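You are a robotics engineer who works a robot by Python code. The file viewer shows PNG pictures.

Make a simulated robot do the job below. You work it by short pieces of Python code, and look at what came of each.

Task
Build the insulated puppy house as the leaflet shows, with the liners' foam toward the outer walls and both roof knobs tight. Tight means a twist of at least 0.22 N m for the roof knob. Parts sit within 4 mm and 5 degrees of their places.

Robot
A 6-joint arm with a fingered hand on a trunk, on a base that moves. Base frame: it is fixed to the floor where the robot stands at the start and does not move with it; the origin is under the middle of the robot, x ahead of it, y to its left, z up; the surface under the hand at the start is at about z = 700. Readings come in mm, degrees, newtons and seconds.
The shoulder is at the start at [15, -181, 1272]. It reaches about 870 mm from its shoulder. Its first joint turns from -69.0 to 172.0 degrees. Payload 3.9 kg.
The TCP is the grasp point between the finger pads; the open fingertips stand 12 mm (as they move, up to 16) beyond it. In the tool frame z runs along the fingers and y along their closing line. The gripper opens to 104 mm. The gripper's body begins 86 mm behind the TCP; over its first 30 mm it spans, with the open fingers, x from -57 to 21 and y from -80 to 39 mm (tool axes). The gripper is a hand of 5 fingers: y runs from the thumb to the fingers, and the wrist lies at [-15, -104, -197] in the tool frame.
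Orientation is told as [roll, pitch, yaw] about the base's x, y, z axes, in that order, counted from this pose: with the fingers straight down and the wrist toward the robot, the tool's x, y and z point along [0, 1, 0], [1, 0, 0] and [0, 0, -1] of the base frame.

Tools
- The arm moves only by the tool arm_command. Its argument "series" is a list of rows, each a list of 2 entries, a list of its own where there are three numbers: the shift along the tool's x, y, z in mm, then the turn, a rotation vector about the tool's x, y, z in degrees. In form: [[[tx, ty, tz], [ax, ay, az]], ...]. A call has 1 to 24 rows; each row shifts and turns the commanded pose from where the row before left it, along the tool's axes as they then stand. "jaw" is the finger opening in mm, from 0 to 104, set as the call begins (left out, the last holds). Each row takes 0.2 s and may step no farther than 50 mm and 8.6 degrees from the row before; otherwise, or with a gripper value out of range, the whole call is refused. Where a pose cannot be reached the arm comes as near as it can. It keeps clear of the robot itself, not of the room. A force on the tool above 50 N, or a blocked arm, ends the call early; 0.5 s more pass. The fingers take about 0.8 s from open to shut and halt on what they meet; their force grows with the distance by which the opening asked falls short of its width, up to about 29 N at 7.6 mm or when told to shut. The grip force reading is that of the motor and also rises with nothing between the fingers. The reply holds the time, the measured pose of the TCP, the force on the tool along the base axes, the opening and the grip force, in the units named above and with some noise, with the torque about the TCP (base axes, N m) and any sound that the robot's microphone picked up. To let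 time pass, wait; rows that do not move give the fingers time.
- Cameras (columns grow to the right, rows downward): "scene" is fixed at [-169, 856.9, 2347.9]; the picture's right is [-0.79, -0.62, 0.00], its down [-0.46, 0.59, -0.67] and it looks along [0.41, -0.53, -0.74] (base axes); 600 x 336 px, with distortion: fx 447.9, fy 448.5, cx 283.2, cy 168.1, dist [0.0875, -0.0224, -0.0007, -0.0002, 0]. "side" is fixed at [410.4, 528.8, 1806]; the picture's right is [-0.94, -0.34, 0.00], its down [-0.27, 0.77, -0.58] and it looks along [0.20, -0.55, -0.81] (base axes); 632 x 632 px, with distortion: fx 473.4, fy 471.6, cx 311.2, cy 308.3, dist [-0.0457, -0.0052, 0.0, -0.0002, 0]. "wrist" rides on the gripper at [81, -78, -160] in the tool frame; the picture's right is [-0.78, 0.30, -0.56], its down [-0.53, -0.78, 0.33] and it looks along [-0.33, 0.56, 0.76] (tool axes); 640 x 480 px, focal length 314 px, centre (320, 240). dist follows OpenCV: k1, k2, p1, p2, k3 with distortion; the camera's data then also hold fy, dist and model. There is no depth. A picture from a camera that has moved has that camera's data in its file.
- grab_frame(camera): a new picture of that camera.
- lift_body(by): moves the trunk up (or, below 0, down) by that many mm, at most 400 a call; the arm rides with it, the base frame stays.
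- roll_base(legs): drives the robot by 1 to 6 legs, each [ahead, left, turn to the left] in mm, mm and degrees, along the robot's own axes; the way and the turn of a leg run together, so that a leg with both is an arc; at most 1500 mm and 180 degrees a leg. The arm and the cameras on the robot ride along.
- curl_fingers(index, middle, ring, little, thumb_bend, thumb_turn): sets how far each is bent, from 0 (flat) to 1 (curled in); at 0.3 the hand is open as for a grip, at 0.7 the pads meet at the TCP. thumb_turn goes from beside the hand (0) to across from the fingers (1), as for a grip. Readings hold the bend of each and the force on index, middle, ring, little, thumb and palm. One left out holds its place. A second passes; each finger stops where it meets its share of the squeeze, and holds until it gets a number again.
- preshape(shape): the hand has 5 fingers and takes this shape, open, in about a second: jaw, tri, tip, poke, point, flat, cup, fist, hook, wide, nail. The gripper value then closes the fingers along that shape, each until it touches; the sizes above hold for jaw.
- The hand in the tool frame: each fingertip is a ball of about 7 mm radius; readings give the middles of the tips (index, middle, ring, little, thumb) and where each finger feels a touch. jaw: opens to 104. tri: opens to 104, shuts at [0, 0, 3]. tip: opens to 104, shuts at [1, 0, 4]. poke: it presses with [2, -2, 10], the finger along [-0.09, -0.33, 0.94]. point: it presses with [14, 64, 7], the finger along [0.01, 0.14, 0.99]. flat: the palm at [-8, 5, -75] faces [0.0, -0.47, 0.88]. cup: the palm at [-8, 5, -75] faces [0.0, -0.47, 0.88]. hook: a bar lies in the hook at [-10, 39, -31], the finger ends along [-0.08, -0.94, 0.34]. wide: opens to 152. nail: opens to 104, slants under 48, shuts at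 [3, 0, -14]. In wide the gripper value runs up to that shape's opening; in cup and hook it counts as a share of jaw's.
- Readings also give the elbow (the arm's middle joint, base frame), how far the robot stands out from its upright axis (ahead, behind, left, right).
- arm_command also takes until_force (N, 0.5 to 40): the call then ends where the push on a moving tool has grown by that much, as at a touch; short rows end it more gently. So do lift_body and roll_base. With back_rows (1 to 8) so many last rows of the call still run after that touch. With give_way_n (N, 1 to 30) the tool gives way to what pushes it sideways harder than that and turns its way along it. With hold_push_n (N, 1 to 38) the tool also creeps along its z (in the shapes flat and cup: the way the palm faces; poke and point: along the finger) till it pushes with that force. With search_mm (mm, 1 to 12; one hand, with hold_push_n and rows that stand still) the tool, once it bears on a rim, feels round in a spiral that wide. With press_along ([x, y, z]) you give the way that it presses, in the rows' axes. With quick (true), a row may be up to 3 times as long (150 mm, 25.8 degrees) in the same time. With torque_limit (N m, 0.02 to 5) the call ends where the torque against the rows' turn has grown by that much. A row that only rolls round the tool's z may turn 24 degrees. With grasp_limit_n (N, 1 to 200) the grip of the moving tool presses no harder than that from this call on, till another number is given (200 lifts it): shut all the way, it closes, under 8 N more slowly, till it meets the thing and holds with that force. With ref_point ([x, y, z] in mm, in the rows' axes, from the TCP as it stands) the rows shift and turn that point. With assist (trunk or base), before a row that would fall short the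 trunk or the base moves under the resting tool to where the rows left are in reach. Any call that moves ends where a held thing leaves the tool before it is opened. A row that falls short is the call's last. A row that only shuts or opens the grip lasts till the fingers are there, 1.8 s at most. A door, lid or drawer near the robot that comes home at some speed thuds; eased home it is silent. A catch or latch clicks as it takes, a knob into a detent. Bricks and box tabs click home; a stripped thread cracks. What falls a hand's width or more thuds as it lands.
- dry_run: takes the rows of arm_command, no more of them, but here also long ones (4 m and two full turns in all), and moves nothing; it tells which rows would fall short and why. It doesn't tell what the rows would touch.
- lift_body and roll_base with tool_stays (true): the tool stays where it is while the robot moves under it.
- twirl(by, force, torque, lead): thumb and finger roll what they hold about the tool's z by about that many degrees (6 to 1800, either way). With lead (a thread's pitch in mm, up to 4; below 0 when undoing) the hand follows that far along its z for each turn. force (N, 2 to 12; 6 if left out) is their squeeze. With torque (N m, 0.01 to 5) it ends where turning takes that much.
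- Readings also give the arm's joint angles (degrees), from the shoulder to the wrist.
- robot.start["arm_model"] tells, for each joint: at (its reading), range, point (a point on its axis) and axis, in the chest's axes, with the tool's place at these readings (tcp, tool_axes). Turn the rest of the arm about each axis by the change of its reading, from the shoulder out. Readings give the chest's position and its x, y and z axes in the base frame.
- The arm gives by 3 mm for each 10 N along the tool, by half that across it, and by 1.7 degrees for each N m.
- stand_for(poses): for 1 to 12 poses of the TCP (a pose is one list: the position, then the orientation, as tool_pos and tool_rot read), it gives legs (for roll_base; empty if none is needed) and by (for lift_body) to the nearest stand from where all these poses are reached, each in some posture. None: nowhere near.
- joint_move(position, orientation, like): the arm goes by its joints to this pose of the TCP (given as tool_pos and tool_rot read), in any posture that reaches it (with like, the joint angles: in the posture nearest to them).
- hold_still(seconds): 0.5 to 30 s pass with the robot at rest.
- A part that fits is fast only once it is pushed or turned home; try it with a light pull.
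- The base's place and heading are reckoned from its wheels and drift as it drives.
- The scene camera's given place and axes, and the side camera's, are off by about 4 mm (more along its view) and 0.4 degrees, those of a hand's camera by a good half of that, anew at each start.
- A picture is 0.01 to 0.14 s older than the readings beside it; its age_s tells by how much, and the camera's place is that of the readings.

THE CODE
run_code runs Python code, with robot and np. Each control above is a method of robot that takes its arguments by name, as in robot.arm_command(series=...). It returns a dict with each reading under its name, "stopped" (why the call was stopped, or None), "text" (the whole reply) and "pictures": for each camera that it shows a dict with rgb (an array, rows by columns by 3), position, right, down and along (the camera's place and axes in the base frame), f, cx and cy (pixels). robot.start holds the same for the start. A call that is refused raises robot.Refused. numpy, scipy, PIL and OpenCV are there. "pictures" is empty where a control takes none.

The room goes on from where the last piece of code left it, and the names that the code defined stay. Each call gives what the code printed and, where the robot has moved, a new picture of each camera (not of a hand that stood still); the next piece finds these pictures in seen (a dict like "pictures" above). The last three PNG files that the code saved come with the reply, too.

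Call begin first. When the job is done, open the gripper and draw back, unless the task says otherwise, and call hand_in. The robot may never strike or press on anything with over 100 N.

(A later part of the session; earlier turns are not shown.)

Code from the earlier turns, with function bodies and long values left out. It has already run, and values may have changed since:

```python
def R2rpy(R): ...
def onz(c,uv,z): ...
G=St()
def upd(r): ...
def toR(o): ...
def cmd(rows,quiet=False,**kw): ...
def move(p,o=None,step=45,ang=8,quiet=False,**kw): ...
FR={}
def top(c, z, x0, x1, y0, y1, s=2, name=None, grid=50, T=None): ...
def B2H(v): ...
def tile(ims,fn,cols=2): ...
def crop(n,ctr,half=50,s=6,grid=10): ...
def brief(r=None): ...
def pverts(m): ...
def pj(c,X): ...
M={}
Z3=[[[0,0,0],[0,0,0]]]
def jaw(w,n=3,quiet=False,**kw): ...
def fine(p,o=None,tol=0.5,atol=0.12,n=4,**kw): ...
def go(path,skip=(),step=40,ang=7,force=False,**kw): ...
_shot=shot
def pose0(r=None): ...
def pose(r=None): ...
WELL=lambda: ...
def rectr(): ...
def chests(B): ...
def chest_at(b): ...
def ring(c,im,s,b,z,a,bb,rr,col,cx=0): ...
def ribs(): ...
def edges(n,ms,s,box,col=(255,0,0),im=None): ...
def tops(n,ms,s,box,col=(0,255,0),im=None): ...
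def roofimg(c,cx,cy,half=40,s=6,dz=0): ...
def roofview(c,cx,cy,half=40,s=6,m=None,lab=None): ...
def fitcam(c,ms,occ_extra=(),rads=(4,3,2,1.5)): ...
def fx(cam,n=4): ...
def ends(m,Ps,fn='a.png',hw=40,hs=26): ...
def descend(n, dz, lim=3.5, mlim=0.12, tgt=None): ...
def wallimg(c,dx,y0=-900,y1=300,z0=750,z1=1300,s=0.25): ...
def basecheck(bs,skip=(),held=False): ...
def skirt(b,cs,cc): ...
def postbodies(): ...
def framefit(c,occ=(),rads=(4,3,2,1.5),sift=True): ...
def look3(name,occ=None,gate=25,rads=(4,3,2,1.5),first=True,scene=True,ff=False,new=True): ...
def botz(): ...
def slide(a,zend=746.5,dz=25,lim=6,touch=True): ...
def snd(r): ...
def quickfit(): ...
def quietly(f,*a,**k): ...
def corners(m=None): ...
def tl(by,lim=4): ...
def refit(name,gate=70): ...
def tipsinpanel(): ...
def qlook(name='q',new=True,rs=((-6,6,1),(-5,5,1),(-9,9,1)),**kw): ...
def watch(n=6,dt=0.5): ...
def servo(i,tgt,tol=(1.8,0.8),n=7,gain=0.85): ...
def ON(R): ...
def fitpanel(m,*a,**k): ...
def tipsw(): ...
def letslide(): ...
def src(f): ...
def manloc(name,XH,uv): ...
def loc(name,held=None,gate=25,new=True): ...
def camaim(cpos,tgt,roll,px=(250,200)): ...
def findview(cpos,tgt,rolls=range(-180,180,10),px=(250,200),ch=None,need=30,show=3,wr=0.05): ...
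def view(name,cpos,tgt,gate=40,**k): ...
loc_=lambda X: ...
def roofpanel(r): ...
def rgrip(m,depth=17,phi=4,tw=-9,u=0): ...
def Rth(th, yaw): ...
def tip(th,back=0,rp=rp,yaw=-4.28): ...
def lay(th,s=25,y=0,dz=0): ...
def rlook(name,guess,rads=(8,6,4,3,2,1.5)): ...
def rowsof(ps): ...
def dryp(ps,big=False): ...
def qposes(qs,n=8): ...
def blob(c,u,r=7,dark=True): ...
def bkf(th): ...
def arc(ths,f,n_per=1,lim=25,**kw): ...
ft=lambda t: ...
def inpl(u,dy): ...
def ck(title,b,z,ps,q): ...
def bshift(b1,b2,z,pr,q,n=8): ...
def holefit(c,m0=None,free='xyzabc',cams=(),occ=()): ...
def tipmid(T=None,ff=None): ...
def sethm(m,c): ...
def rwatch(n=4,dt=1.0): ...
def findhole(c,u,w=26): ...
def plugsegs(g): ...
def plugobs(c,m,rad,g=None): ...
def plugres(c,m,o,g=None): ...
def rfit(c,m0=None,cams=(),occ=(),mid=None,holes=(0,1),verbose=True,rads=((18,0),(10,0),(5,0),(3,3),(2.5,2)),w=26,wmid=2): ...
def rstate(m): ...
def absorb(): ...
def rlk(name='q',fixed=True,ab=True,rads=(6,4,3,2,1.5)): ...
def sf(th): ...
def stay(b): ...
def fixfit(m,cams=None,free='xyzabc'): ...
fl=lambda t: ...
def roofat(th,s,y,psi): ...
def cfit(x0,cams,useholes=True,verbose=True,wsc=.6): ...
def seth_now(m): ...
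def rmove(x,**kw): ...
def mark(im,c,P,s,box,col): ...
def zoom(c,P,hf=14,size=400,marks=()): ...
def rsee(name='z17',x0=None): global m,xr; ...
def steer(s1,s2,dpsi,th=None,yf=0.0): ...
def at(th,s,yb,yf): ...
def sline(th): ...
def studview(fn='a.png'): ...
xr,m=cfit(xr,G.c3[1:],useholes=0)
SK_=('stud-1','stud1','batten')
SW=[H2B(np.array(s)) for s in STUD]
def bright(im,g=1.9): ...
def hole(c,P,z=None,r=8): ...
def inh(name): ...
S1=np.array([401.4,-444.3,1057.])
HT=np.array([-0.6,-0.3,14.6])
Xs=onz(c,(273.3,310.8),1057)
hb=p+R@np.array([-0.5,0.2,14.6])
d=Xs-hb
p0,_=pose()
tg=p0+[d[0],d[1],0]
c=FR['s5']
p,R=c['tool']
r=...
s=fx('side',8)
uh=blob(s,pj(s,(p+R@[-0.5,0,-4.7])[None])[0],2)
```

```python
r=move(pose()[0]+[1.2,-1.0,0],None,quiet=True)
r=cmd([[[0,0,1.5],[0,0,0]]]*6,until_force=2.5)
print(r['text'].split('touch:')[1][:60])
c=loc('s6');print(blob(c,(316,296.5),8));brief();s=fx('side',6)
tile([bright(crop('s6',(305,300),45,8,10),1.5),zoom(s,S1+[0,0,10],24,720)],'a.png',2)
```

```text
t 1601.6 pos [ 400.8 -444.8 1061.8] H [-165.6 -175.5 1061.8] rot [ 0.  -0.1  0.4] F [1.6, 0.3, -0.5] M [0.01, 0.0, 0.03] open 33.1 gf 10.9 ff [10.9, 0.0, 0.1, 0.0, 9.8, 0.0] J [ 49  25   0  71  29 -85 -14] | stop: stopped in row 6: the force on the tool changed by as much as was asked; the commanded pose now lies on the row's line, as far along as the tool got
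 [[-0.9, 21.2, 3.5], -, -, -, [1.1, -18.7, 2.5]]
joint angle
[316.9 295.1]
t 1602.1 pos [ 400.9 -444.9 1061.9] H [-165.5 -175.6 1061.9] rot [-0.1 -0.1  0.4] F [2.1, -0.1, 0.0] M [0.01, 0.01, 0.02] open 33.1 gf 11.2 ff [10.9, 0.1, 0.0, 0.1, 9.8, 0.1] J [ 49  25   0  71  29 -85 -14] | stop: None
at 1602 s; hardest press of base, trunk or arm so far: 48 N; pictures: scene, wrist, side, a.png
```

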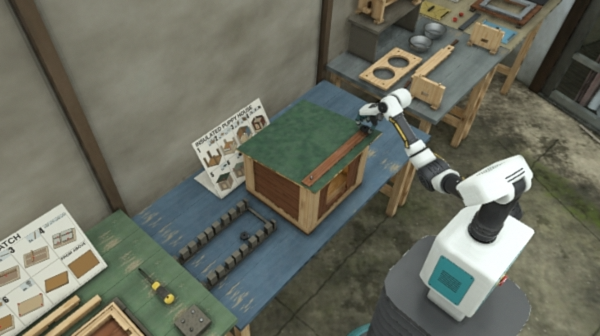

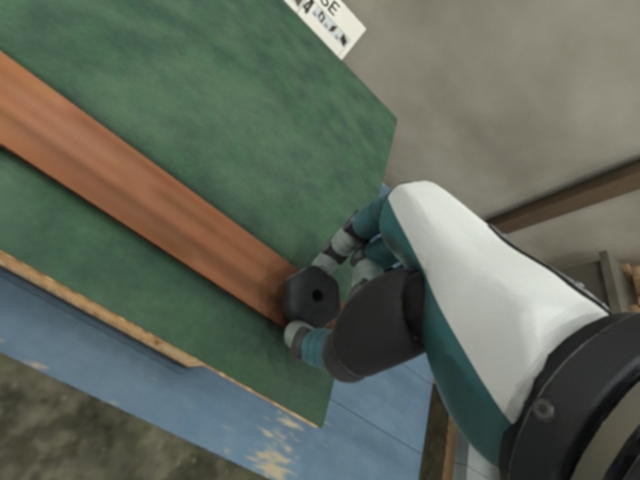

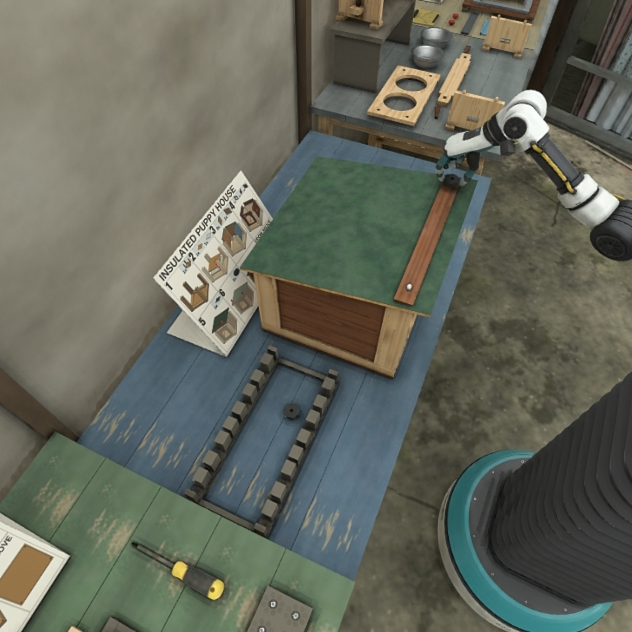

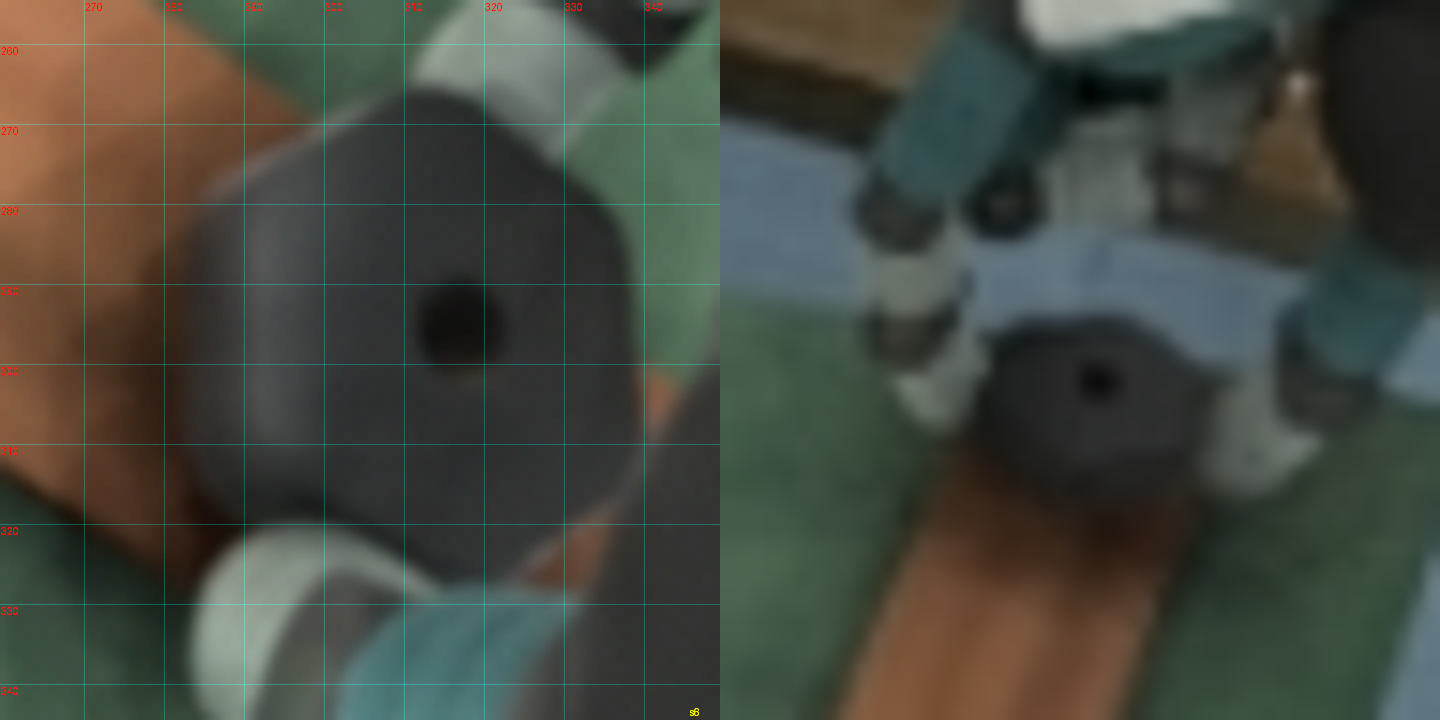

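```python
r=cmd(Z3*6,hold_push_n=3);print(r['text'].split('stops so far')[1][:300])
r=upd(robot.twirl(by=120,force=8,lead=1.25,torque=0.15));print(r['text'])
c=loc('s7');print(blob(c,(316,296.5),8));brief();s=fx('side',6)
tile([bright(crop('s7',(305,300),45,8,10),1.5),zoom(s,S1+[0,0,10],24,720)],'a.png',2)
```

```text
t 1603.4 pos [ 401.  -443.4 1062.7] H [-165.6 -174.  1062.7] rot [-0.1 -0.2  0.4] F [1.6, -0.7, 3.6] M [0.0, 0.0, 0.01] open 33.1 gf 10.7 ff [11.1, 0.0, 0.0, 0.0, 10.0, 0.0] J [ 48  25   0  71  29 -85 -14] | stop: None
: 1
time_s: 1612.3
tool_pos: [513.8, -124.4, 1061.0]
tool_rot: [-0.1, -0.1, 25.1]
wrist_force: [0.5, -0.6, -0.4]
moment: [-0.01, -0.01, -0.04]
opening: 34.9
grasp_force: 0.1
shape: tip
bend: [0.54, 0.96, 0.97, 0.98, 0.61, 1.0]
finger forces: [0.0, 0.0, 0.0, 0.0, 0.1, 0.1]
fingertips: [[8.2, 27.3, 4.0], [-8.7, -2.9, -50.2], [-25.1, -4.7, -59.0], [-36.9, -6.3, -64.5], [-8.8, -25.6, 4.5]]
joint angles: [48.1, 25.2, 0.0, 71.3, 28.9, -84.5, -14.0]
elbow: [136.6, -156.3, 1138.9]
trunk travel left (down, up): [-419.0, 39.0]
robot x, y, heading: [-205.1, 71.4, 18.2]
stands out: [673.0, 325.0, 296.0, 478.0]
chest position: [-231.9, 63.2, 1314.3]
chest axes: [[0.9505, 0.3108, -0.0051], [-0.3108, 0.9505, 0.0007], [0.0051, 0.0009, 1.0]]
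hardest press of base, trunk or arm so far: 48 N
stops so far: 1
fingers rolled: 121.0
strokes: 4
[319.1 293.6]
t 1612.9 pos [ 400.7 -443.5 1061.1] H [-165.9 -174.3 1061.1] rot [-0.1 -0.1 -0. ] F [0.3, 0.9, 0.0] M [0.01, -0.03, 0.02] open 42.9 gf 0.0 ff [0.1, 0.0, 0.0, 0.1, 0.0, 0.0] J [ 48  25   0  71  29 -84 -14] | stop: None
at 1613 s; hardest press of base, trunk or arm so far: 48 N; pictures: scene, wrist, side, a.png
```

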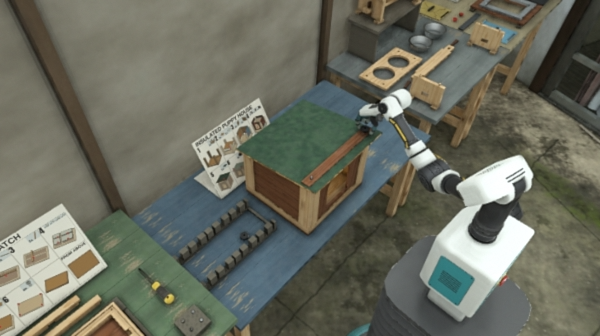

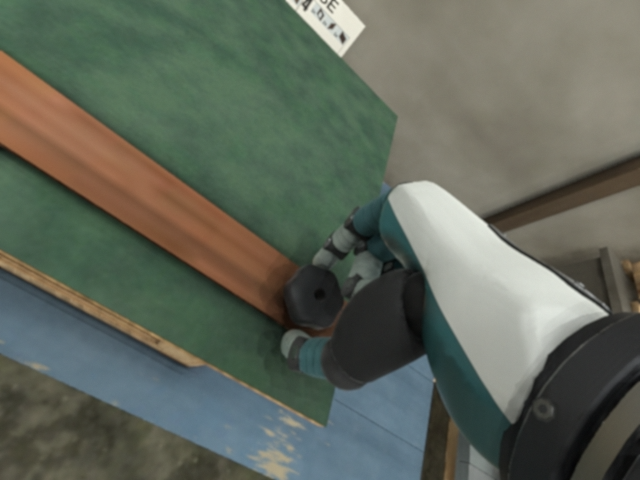

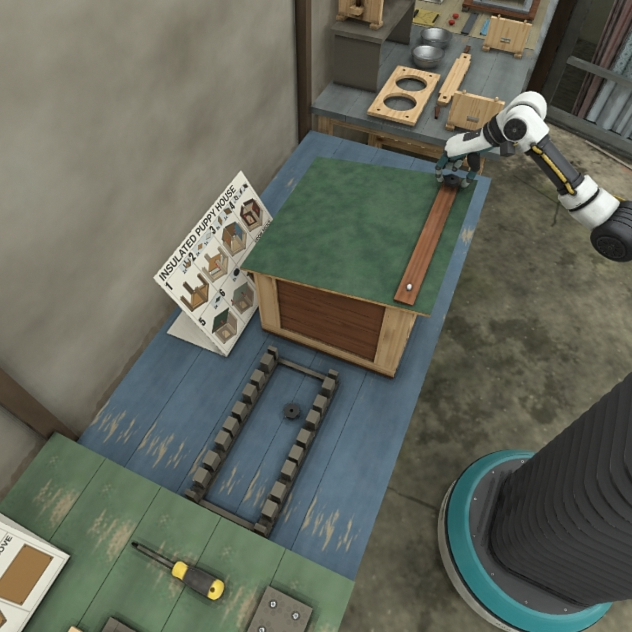

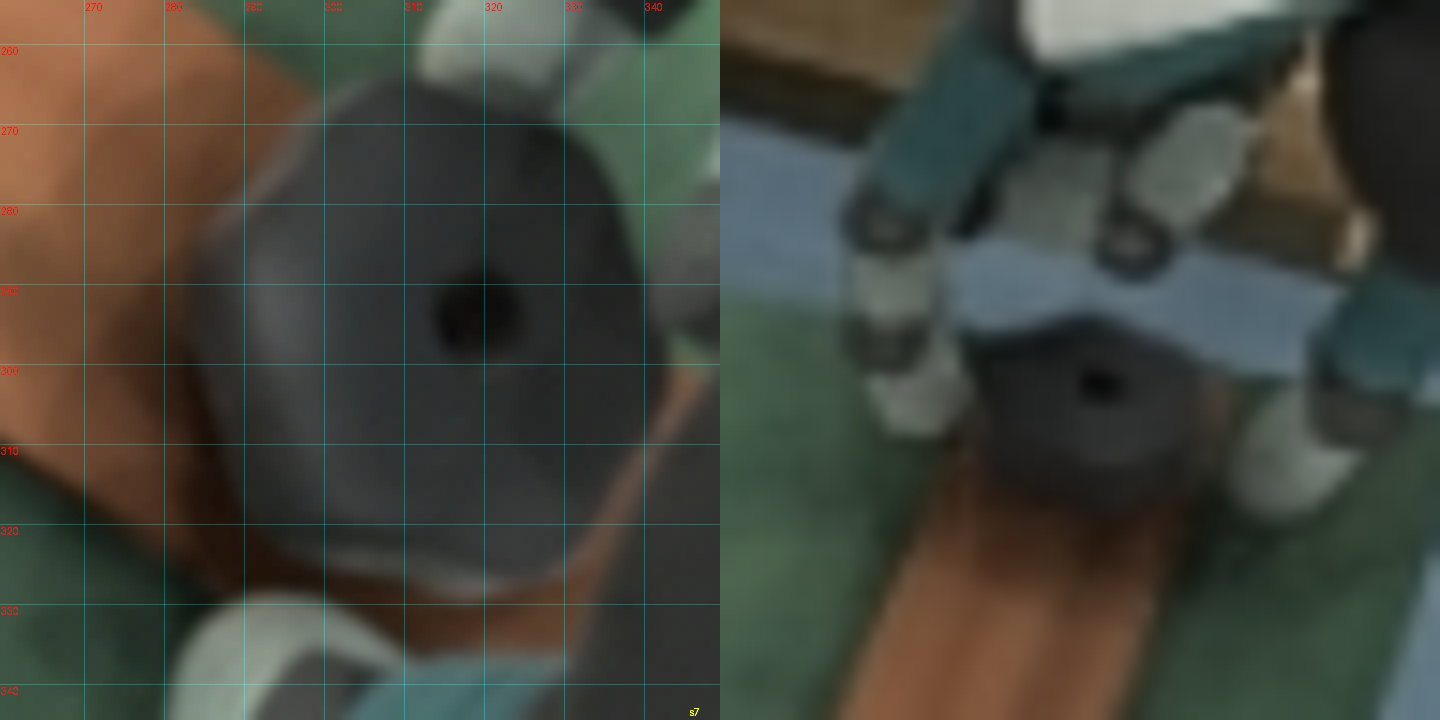

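```python
def tw(name,**k):
    r=upd(robot.twirl(**k));t=r['text'];print(t[t.index('stops so far'):].replace('\n',' | '));print('stopped',r['stopped']);snd(r);brief()
    c=loc(name);print('hole px',blob(c,(317,295),8));return r
r=tw('s8',by=720,force=8,lead=1.25,torque=0.15)
s=fx('side',6)
tile([bright(crop('s8',(305,300),45,8,10),1.5),zoom(s,S1+[0,0,10],24,720)],'a.png',2)
```

```text
stops so far: 1 | fingers rolled: 720.0 | strokes: 18
stopped None
   >> fingers rolled: 720.0
   >> strokes: 18
t 1651.3 pos [ 399.1 -442.4 1058.5] H [-167.5 -173.2 1058.5] rot [-0.1 -0.1 -0. ] F [0.1, 0.0, -0.2] M [-0.03, -0.02, -0.01] open 38.5 gf 0.1 ff [0.1, 0.0, 0.0, 0.0, 0.1, 0.0] J [ 48  25   0  71  29 -84 -14] | stop: None
hole px [319.1 294.1]
at 1652 s; hardest press of base, trunk or arm so far: 48 N; pictures: scene, wrist, side, a.png
```

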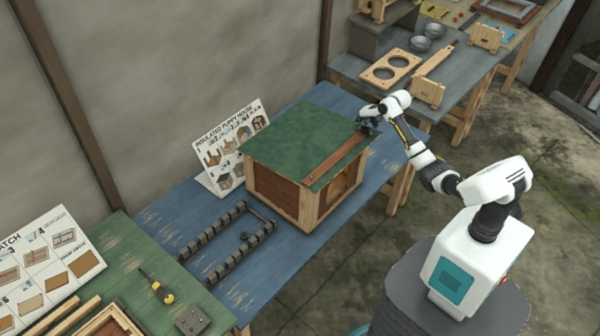

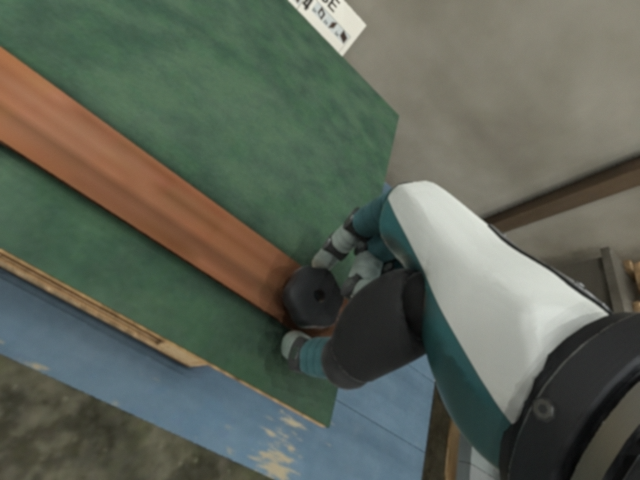

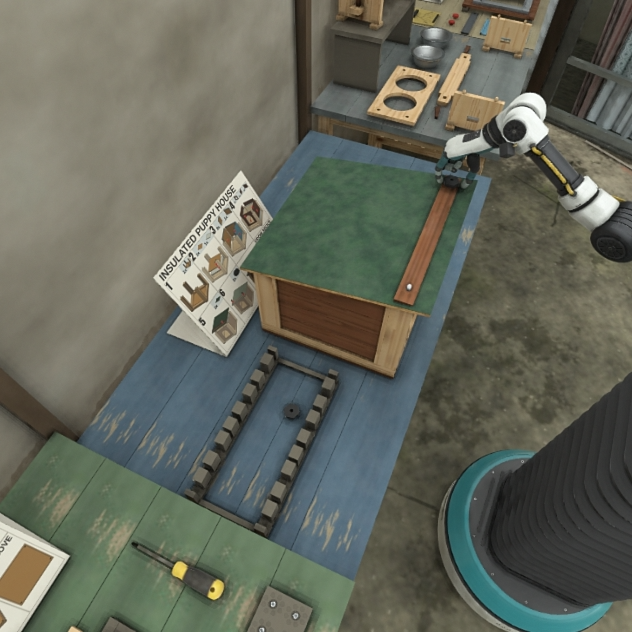

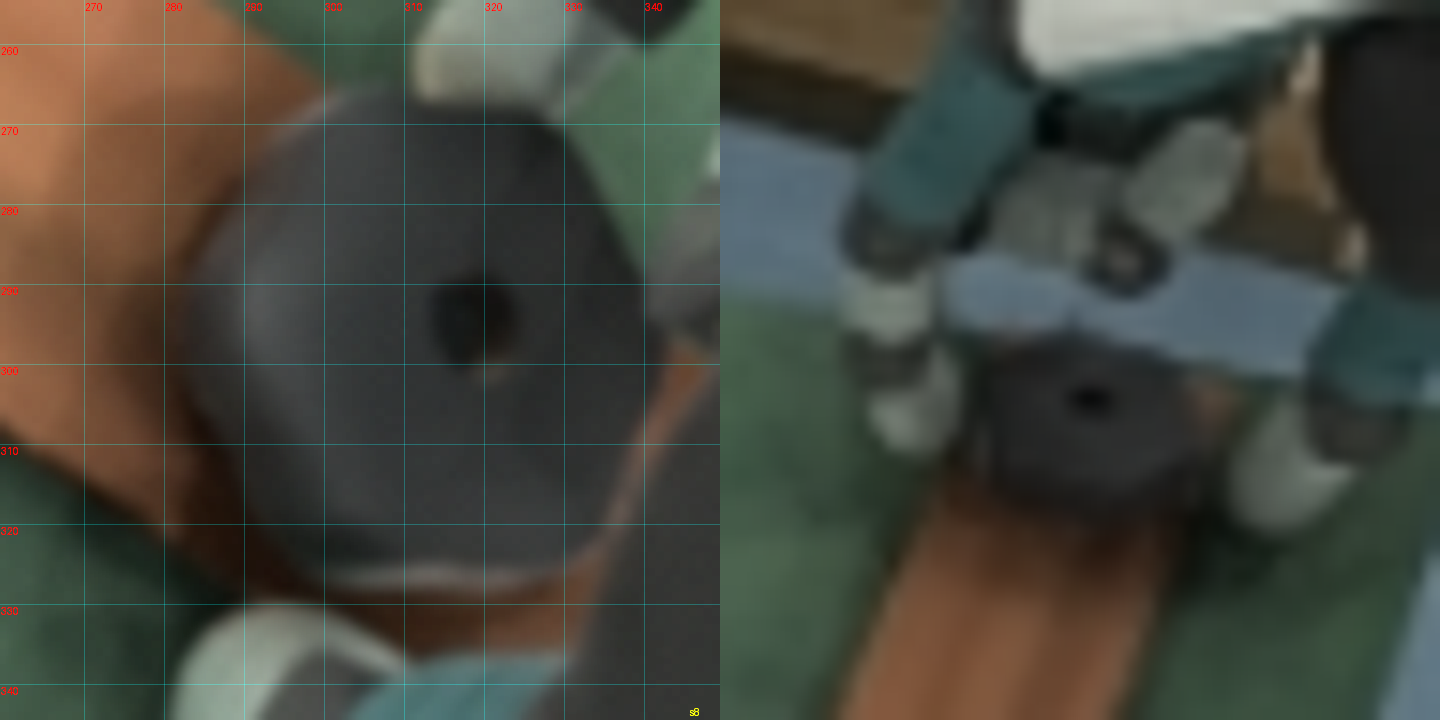

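```python
r=tw('s9',by=400,force=8,lead=1.25,torque=0.15)
s=fx('side',6)
tile([bright(crop('s9',(305,300),45,8,10),1.5),zoom(s,S1+[0,0,10],24,720)],'a.png',2)
```

```text
stops so far: 1 | fingers rolled: 331.0 | strokes: 8 | stopped: the twist at the wrist rose to the torque asked for
stopped the twist at the wrist rose to the torque asked for
   >> fingers rolled: 331.0
   >> strokes: 8
   >> stopped: the twist at the wrist rose to the torque asked for
t 1670.8 pos [ 400.  -441.9 1057.4] H [-166.6 -172.7 1057.4] rot [ 0.  -0.2  0.1] F [0.7, -0.2, -0.7] M [-0.05, -0.01, -0.01] open 42.2 gf 0.0 ff [0.0, 0.1, 0.1, 0.0, 0.1, 0.0] J [ 48  25   0  71  29 -84 -14] | stop: the twist at the wrist rose to the torque asked for
hole px [320.4 294.7]
at 1671 s; hardest press of base, trunk or arm so far: 48 N; pictures: scene, wrist, side, a.png
```

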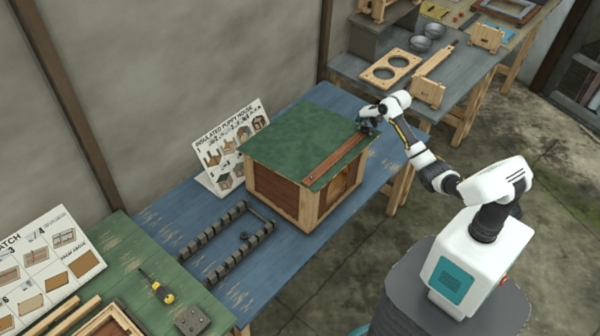

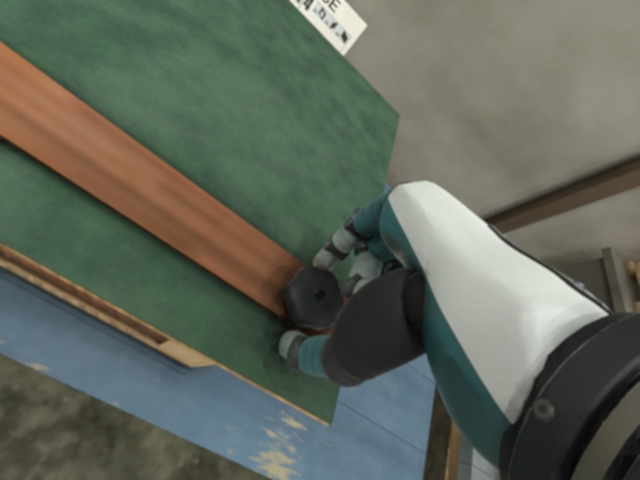

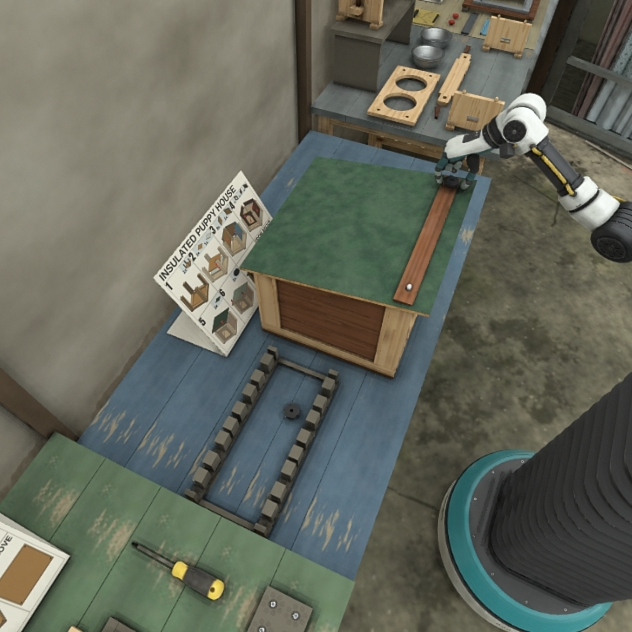

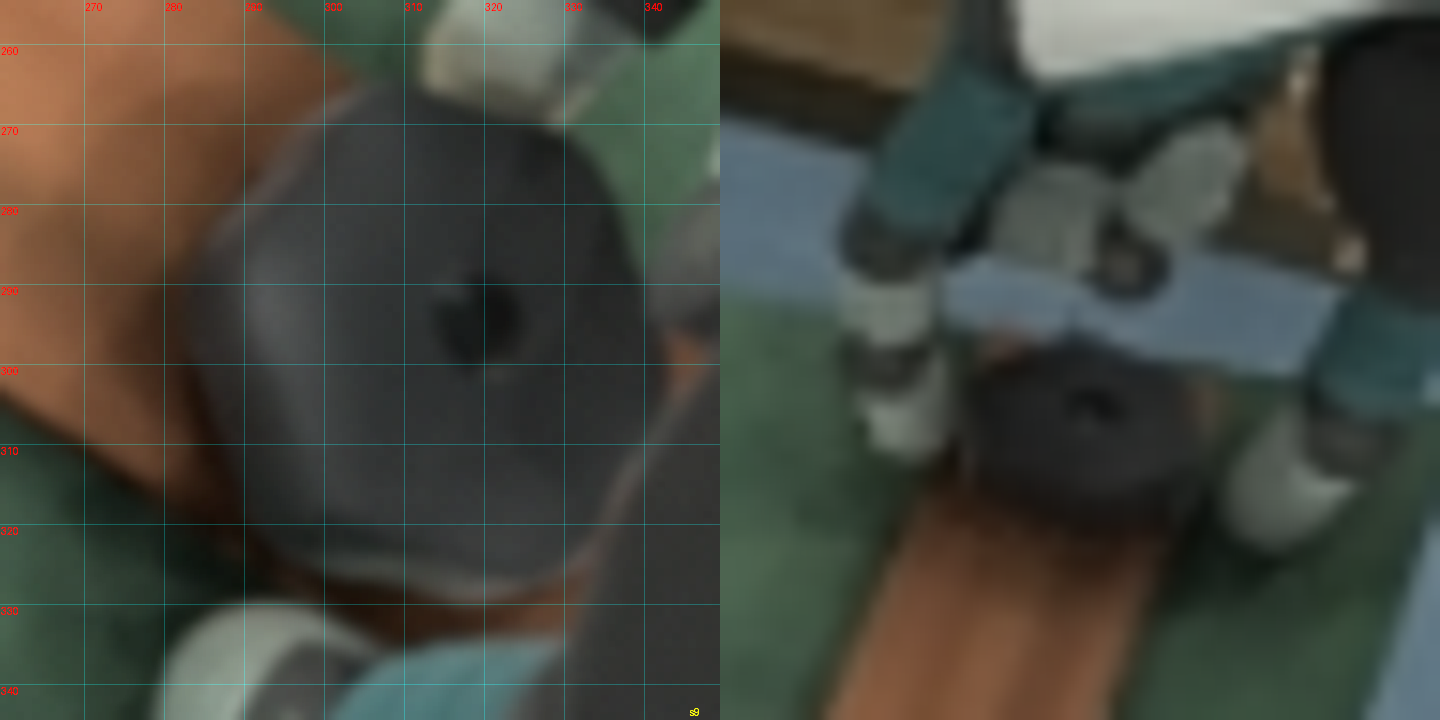

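```python
r=jaw(60,4);print(r['fingertips'])
c=loc('s10');p,R=c['tool'];print(p)
X=onz(c,(319.5,294.5),1061.5);print(X)
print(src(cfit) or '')
tile([bright(top(FR[n],1060,X[0]-45,X[0]+45,X[1]-45,X[1]+45,6,grid=10),1.7) for n in('s4','s8','s10')],'a.png',3)
```

```text
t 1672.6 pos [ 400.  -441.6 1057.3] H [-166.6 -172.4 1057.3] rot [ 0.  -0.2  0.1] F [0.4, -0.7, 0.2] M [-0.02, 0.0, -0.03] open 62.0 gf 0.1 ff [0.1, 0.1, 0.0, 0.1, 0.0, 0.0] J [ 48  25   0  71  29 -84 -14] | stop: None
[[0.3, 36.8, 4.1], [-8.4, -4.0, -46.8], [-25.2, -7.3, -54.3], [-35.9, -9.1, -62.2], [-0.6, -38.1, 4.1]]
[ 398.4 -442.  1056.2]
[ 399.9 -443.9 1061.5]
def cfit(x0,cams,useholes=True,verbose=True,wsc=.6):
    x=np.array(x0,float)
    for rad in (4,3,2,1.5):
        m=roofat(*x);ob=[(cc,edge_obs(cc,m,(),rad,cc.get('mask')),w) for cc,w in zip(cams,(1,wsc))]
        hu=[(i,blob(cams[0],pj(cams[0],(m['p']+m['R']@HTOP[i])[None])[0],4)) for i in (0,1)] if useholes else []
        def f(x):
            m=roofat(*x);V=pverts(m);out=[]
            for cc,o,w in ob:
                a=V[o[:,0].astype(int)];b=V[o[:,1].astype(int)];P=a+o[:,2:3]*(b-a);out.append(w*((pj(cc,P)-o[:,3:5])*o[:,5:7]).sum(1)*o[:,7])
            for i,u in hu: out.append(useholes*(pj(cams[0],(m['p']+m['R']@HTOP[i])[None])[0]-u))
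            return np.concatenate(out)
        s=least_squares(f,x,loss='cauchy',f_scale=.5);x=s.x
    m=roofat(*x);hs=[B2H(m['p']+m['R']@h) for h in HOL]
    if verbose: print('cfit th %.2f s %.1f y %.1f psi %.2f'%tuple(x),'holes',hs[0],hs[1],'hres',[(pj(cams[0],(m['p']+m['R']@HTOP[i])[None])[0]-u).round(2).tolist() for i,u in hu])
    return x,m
at 1673 s; hardest press of base, trunk or arm so far: 48 N; pictures: scene, wrist, side, a.png
```

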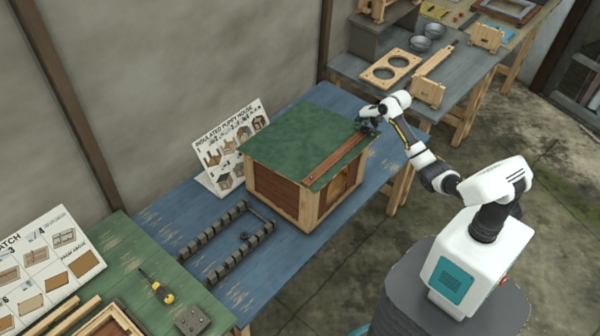

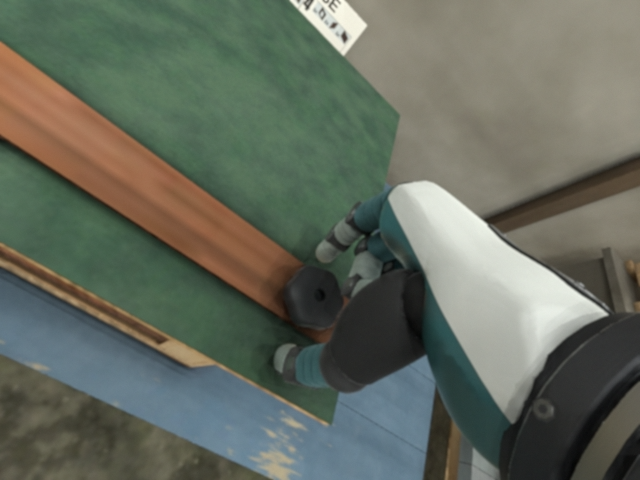

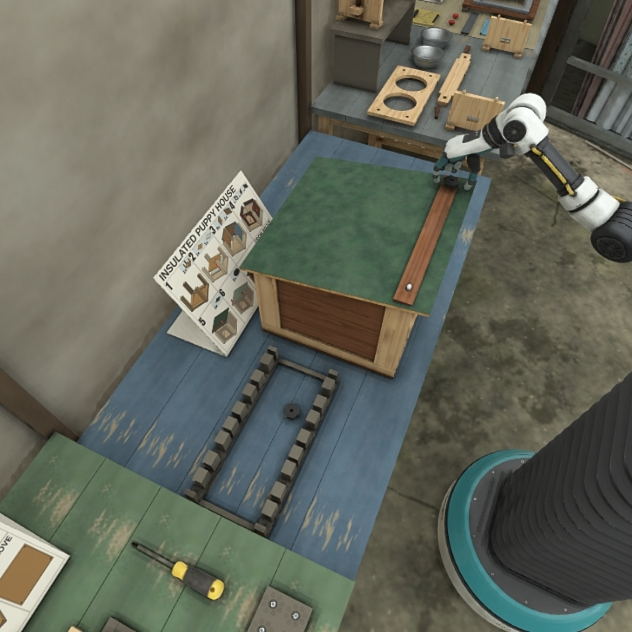

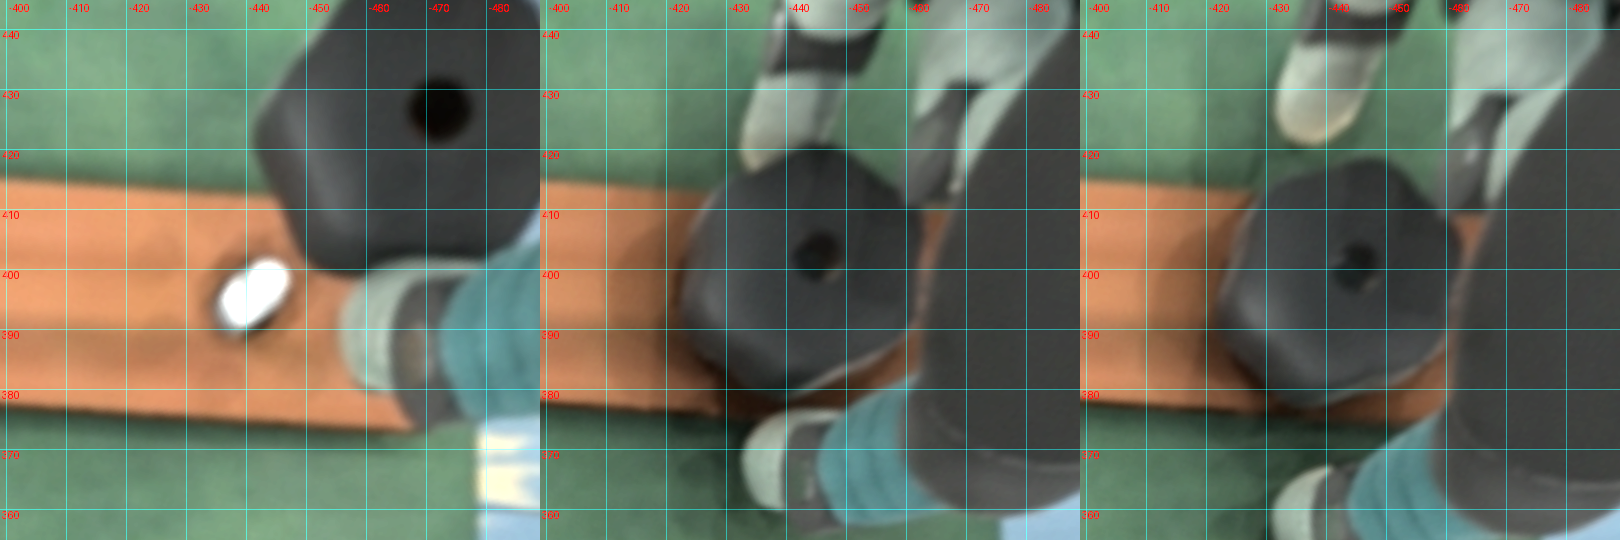

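```python
print('before',xr)
cams=[fx('side',6),fx('scene',6)]
x2,m2=cfit(xr,cams,useholes=0)
print([B2H(v).round(1).tolist() for v in pverts(m2)])
print([B2H(v).round(1).tolist() for v in pverts(M['roofF'])])
s=cams[0]
tile([zoom(s,SW[0],14,500,marks=[(SW[0],(255,0,0))]),zoom(s,SW[1],14,500,marks=[(SW[1],(255,0,0))])],'a.png',2)
```

```text
before [ 8.  21.5 -2.2 -0.1]
cfit th 7.98 s 23.3 y -2.0 psi 0.01 holes [-163.8  174.1 1027.2] [-163.7 -178.1 1027.2] hres []
[[212.6, 221.1, 974.5], [213.7, 221.1, 982.9], [212.6, -225.0, 974.5], [213.8, -225.0, 982.9], [-224.5, -225.1, 1035.7], [-223.3, -225.1, 1044.2], [-224.6, 221.0, 1035.7], [-223.4, 221.0, 1044.2]]
[[211.0, 220.8, 973.7], [212.5, 220.8, 984.1], [210.3, -225.3, 973.8], [211.8, -225.3, 984.2], [-226.8, -224.6, 1035.0], [-225.4, -224.6, 1045.4], [-226.1, 221.5, 1034.9], [-224.7, 221.5, 1045.3]]
at 1673 s; hardest press of base, trunk or arm so far: 48 N; pictures: a.png
```

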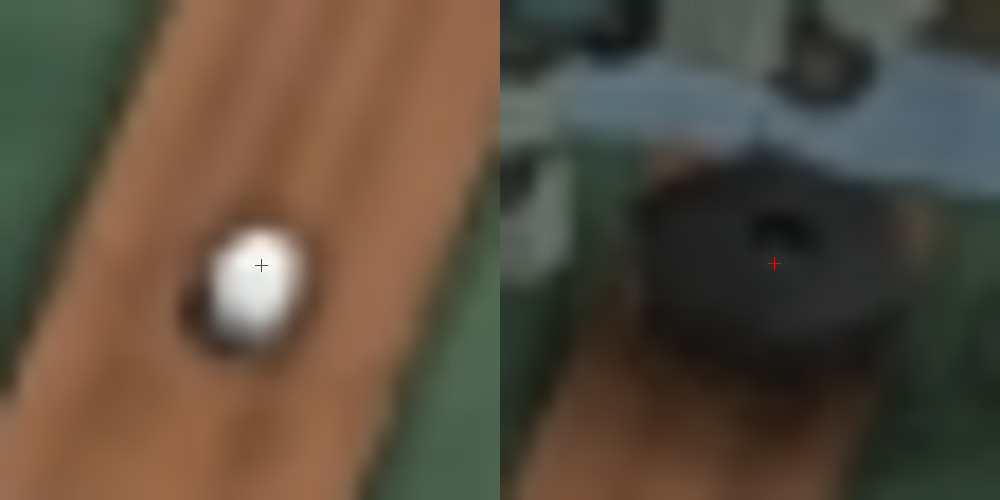

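```python
xr=x2
KP=np.array([401.3,-444.0,1058.])
move(KP,(0,0,12),step=5,ang=4,quiet=True);fine(KP,(0,0,12),n=3)
c=loc('s11');p,R=c['tool'];X=onz(c,blob(c,(318,295),7),p[2]+4.0);print('hole tool',R.T@(X-p))
def mom(n=4):
    Ms=[];Fs=[]
    for i in range(n):
        r=upd(robot.hold_still(seconds=0.5));Ms.append(r['moment']);Fs.append(r['wrist_force'])
    m=np.mean(Ms,0);print('M',m.round(3).tolist(),'sd %.3f'%np.std(np.array(Ms)[:,2]),'F',np.mean(Fs,0).round(1).tolist(),'yaw %.1f'%R2rpy(pose()[1])[2],'ff',r['finger forces'][0],r['finger forces'][4],'tips',r['fingertips'][0],r['fingertips'][4]);return m
m0=mom(6)
jaw(44,2,quiet=True);r=jaw(0,6,grasp_limit_n=15);mom()
c=loc('s12');tile([bright(crop(n,(305,300),45,8,10),1.5) for n in('s11','s12')],'a.png',2)
```

```text
fine err [ 0.6  1.  -0.6] [-0.01, -0.41, 0.05] F [0.2, -0.5, -0.3]
hole tool [-1.3  0.3 -4. ]
M [0.0, 0.007, 0.013] sd 0.007 F [0.1, -0.1, 0.2] yaw 12.0 ff 0.1 0.1 tips [0.3, 36.8, 4.1] [-0.6, -38.1, 4.1]
t 1682.8 pos [ 402.7 -443.  1058.3] H [-163.9 -173.5 1058.3] rot [ 0.   0.3 11.9] F [0.7, 1.8, 0.4] M [0.0, 0.01, -0.04] open 31.0 gf 15.3 ff [14.8, 0.0, 0.1, 0.0, 13.5, 0.1] J [ 52  26   0  65  36 -86 -27] | stop: None
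M [0.0, -0.012, -0.073] sd 0.008 F [0.8, 1.1, -0.0] yaw 11.9 ff 15.5 14.2 tips [-0.2, 23.8, 4.6] [0.2, -23.7, 2.9]
at 1685 s; hardest press of base, trunk or arm so far: 48 N; pictures: scene, wrist, side, a.png
```

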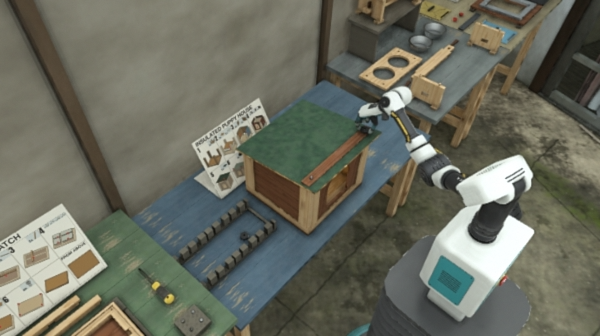

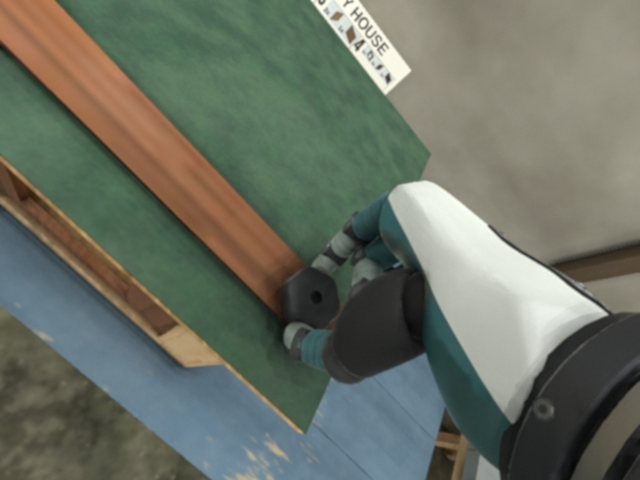

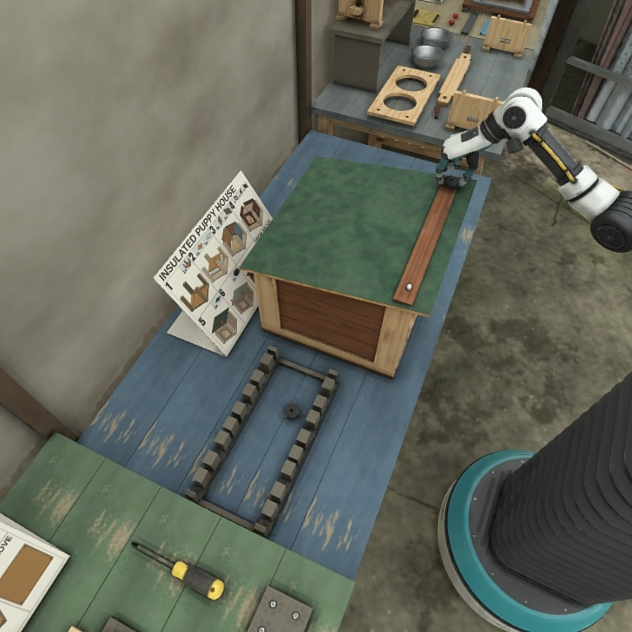

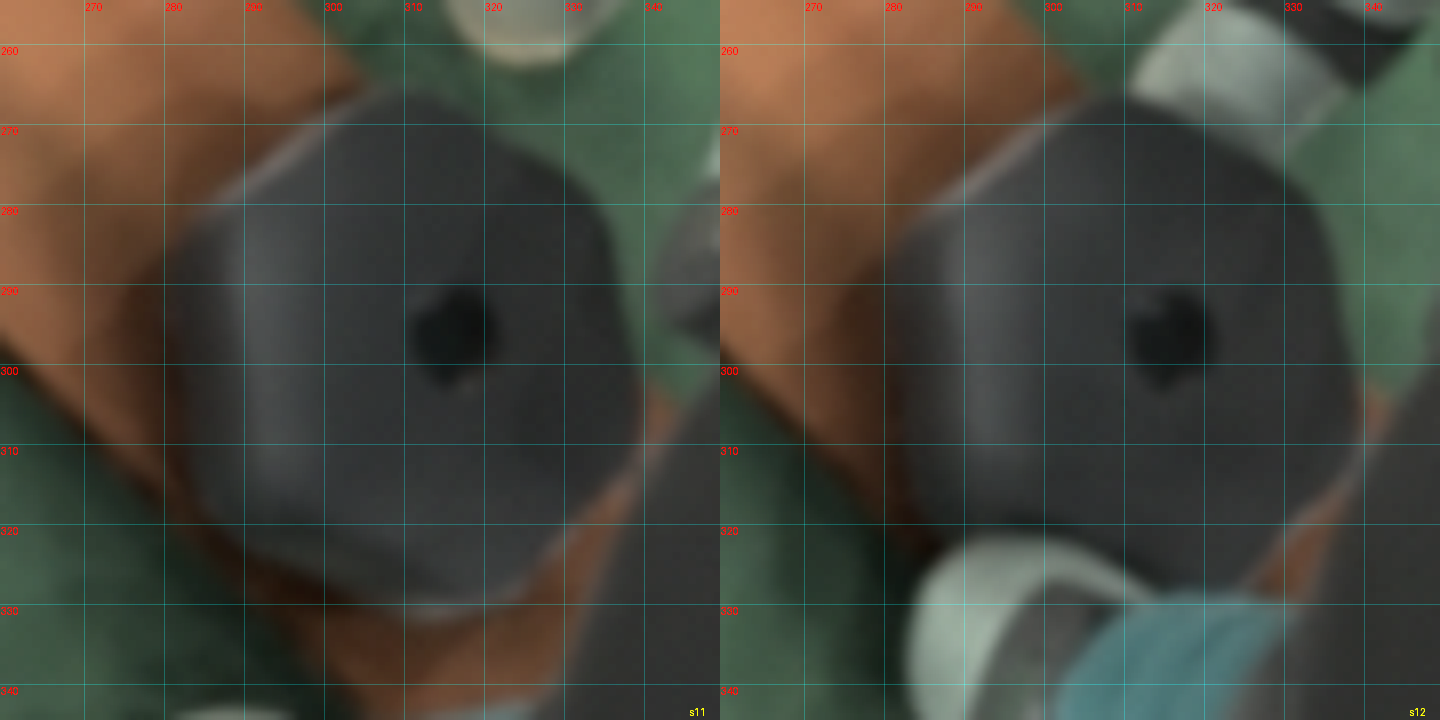

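```python
def tight(goal=0.32,step=3,n=10,m0=0.0):
    for i in range(n):
        r=cmd([[[0,0,0],[0,0,step/2]]]*2+Z3,quiet=True,torque_limit=0.3)
        if r['stopped']: print('STOP',r['stopped'])
        m=mom(3);F=np.array(G.r['wrist_force'])
        if m[2]-m0>=goal or r['stopped'] or np.linalg.norm(F)>9: break
tight(n=7)
c=loc('s13');tile([bright(crop(n,(305,300),45,8,10),1.5) for n in('s12','s13')],'a.png',2)
```

```text
M [-0.02, 0.0, -0.017] sd 0.012 F [1.1, 0.5, 0.2] yaw 8.9 ff 15.1 14.1 tips [-0.2, 23.8, 4.6] [-0.9, -24.1, 3.5]
M [0.01, -0.003, 0.12] sd 0.022 F [0.1, 0.7, -2.0] yaw 6.3 ff 13.9 13.4 tips [-1.1, 23.3, 4.4] [-0.9, -24.1, 3.5]
M [0.023, 0.003, 0.22] sd 0.022 F [-0.6, 0.6, -2.7] yaw 3.5 ff 13.6 13.5 tips [0.3, 23.5, 4.3] [-1.3, -24.3, 4.1]
M [-0.013, -0.003, 0.31] sd 0.014 F [2.3, 1.2, -0.9] yaw 0.4 ff 15.6 12.8 tips [0.3, 23.5, 4.3] [-1.3, -24.3, 4.1]
M [0.017, 0.017, 0.32] sd 0.022 F [0.2, -0.1, -1.9] yaw -2.4 ff 14.5 14.5 tips [0.3, 23.5, 4.3] [-0.5, -24.0, 3.1]
at 1698 s; hardest press of base, trunk or arm so far: 48 N; pictures: scene, wrist, side, a.png
```

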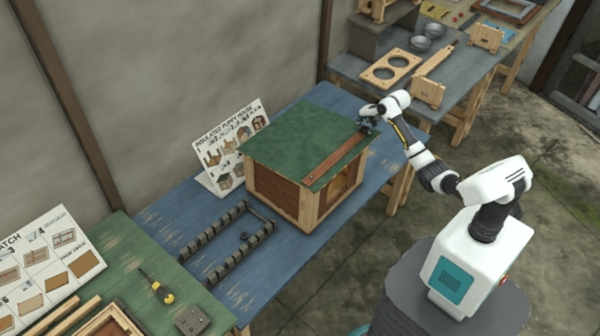

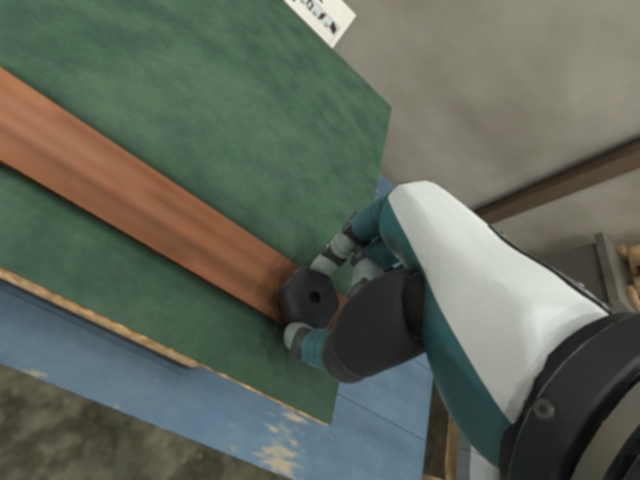

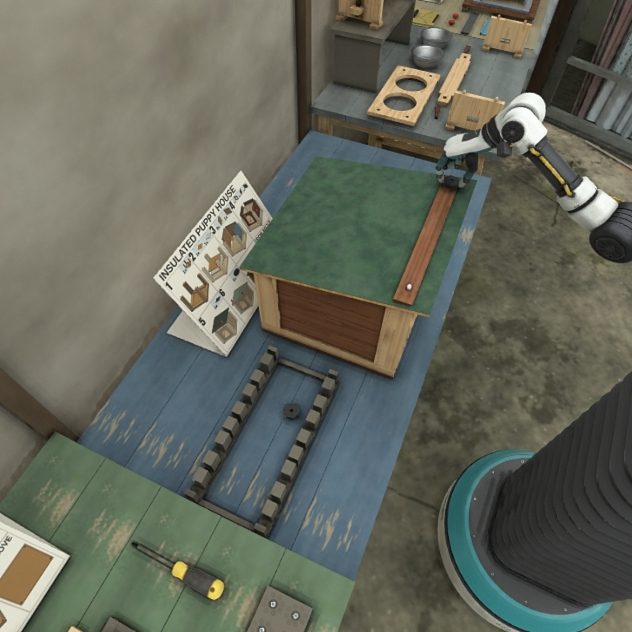

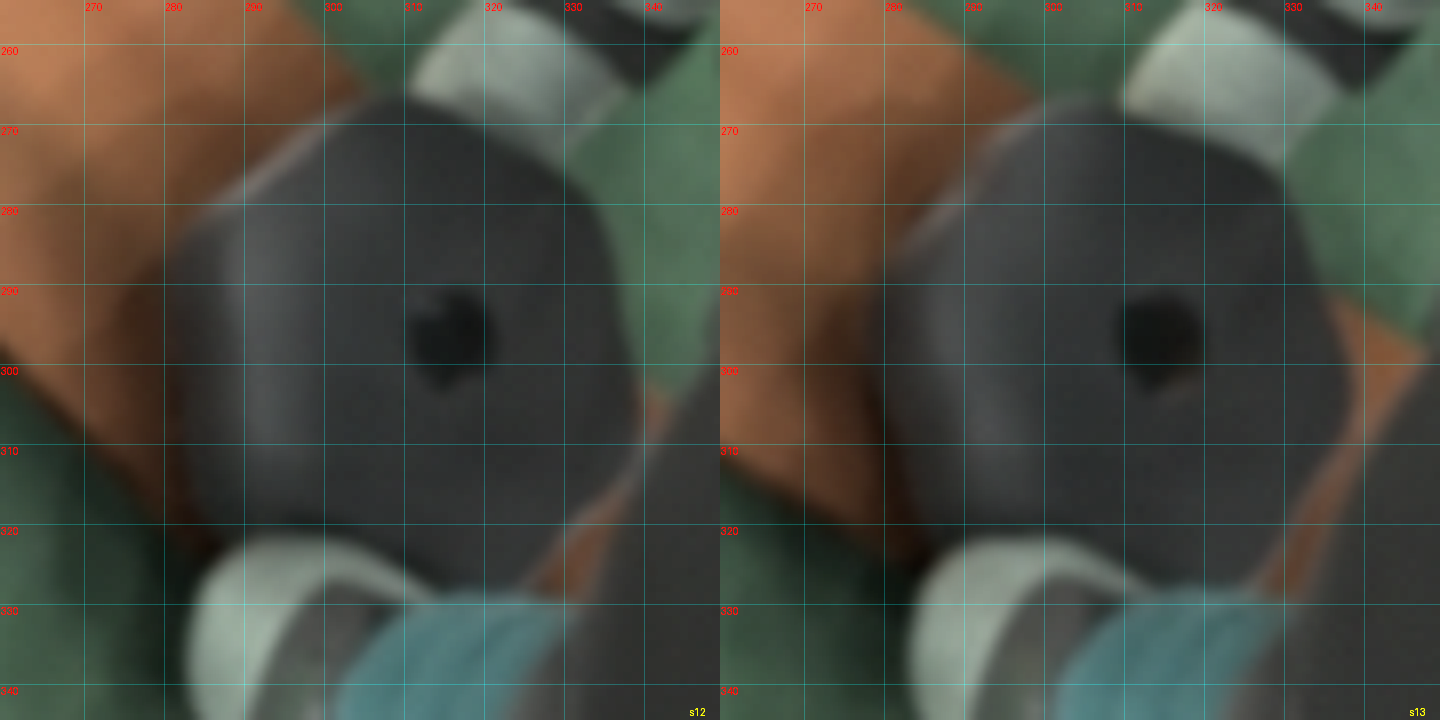

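```python
tight(goal=0.3,n=1,step=2.5)
c=loc('s14')
jaw(58,5,grasp_limit_n=15);c=loc('s15');tl(20,5)
go([(pose()[0]+[0,0,70],(0,0,-10))],skip=SK_);c=loc('s16')
X=np.array([400.3,-443.8,1060])
tile([bright(top(FR[n],1060,X[0]-45,X[0]+45,X[1]-45,X[1]+45,5,grid=10),1.7) for n in('s11','s13','s15','s16')],'a.png',4)
```

```text
M [-0.017, 0.007, 0.31] sd 0.014 F [0.7, 0.1, -0.8] yaw -5.0 ff 15.1 14.7 tips [0.3, 23.5, 4.3] [-0.5, -24.0, 3.1]
t 1702.3 pos [ 401.3 -445.3 1058.8] H [-165.1 -175.9 1058.8] rot [ 0.2 -0.1 -5.5] F [-0.3, -1.1, -0.5] M [-0.03, -0.02, 0.01] open 60.8 gf 0.0 ff [0.1, 0.0, 0.1, 0.0, 0.0, 0.0] J [ 48  24   0  72  25 -84  -9] | stop: None
trunk 20 z 1079.4 F [-0.3, 0.5, -0.5] 
    [ 400.6 -443.9 1149.4] q [ 53.  23.   0.  76.  21. -93.  -4.] ok True marg 22 det 1.22 clr 86 ('roofF', 17)
t 1706.3 pos [ 402.8 -444.7 1149.3] H [-163.6 -175.2 1149.3] rot [ -0.2   0.2 -10. ] F [-0.7, 0.7, -0.5] M [0.02, -0.01, -0.01] open 60.8 gf 0.0 ff [0.1, 0.0, 0.0, 0.1, 0.1, 0.1] J [ 55  23   0  73  20 -92  -4] | stop: None
at 1707 s; hardest press of base, trunk or arm so far: 48 N; pictures: scene, wrist, side, a.png
```

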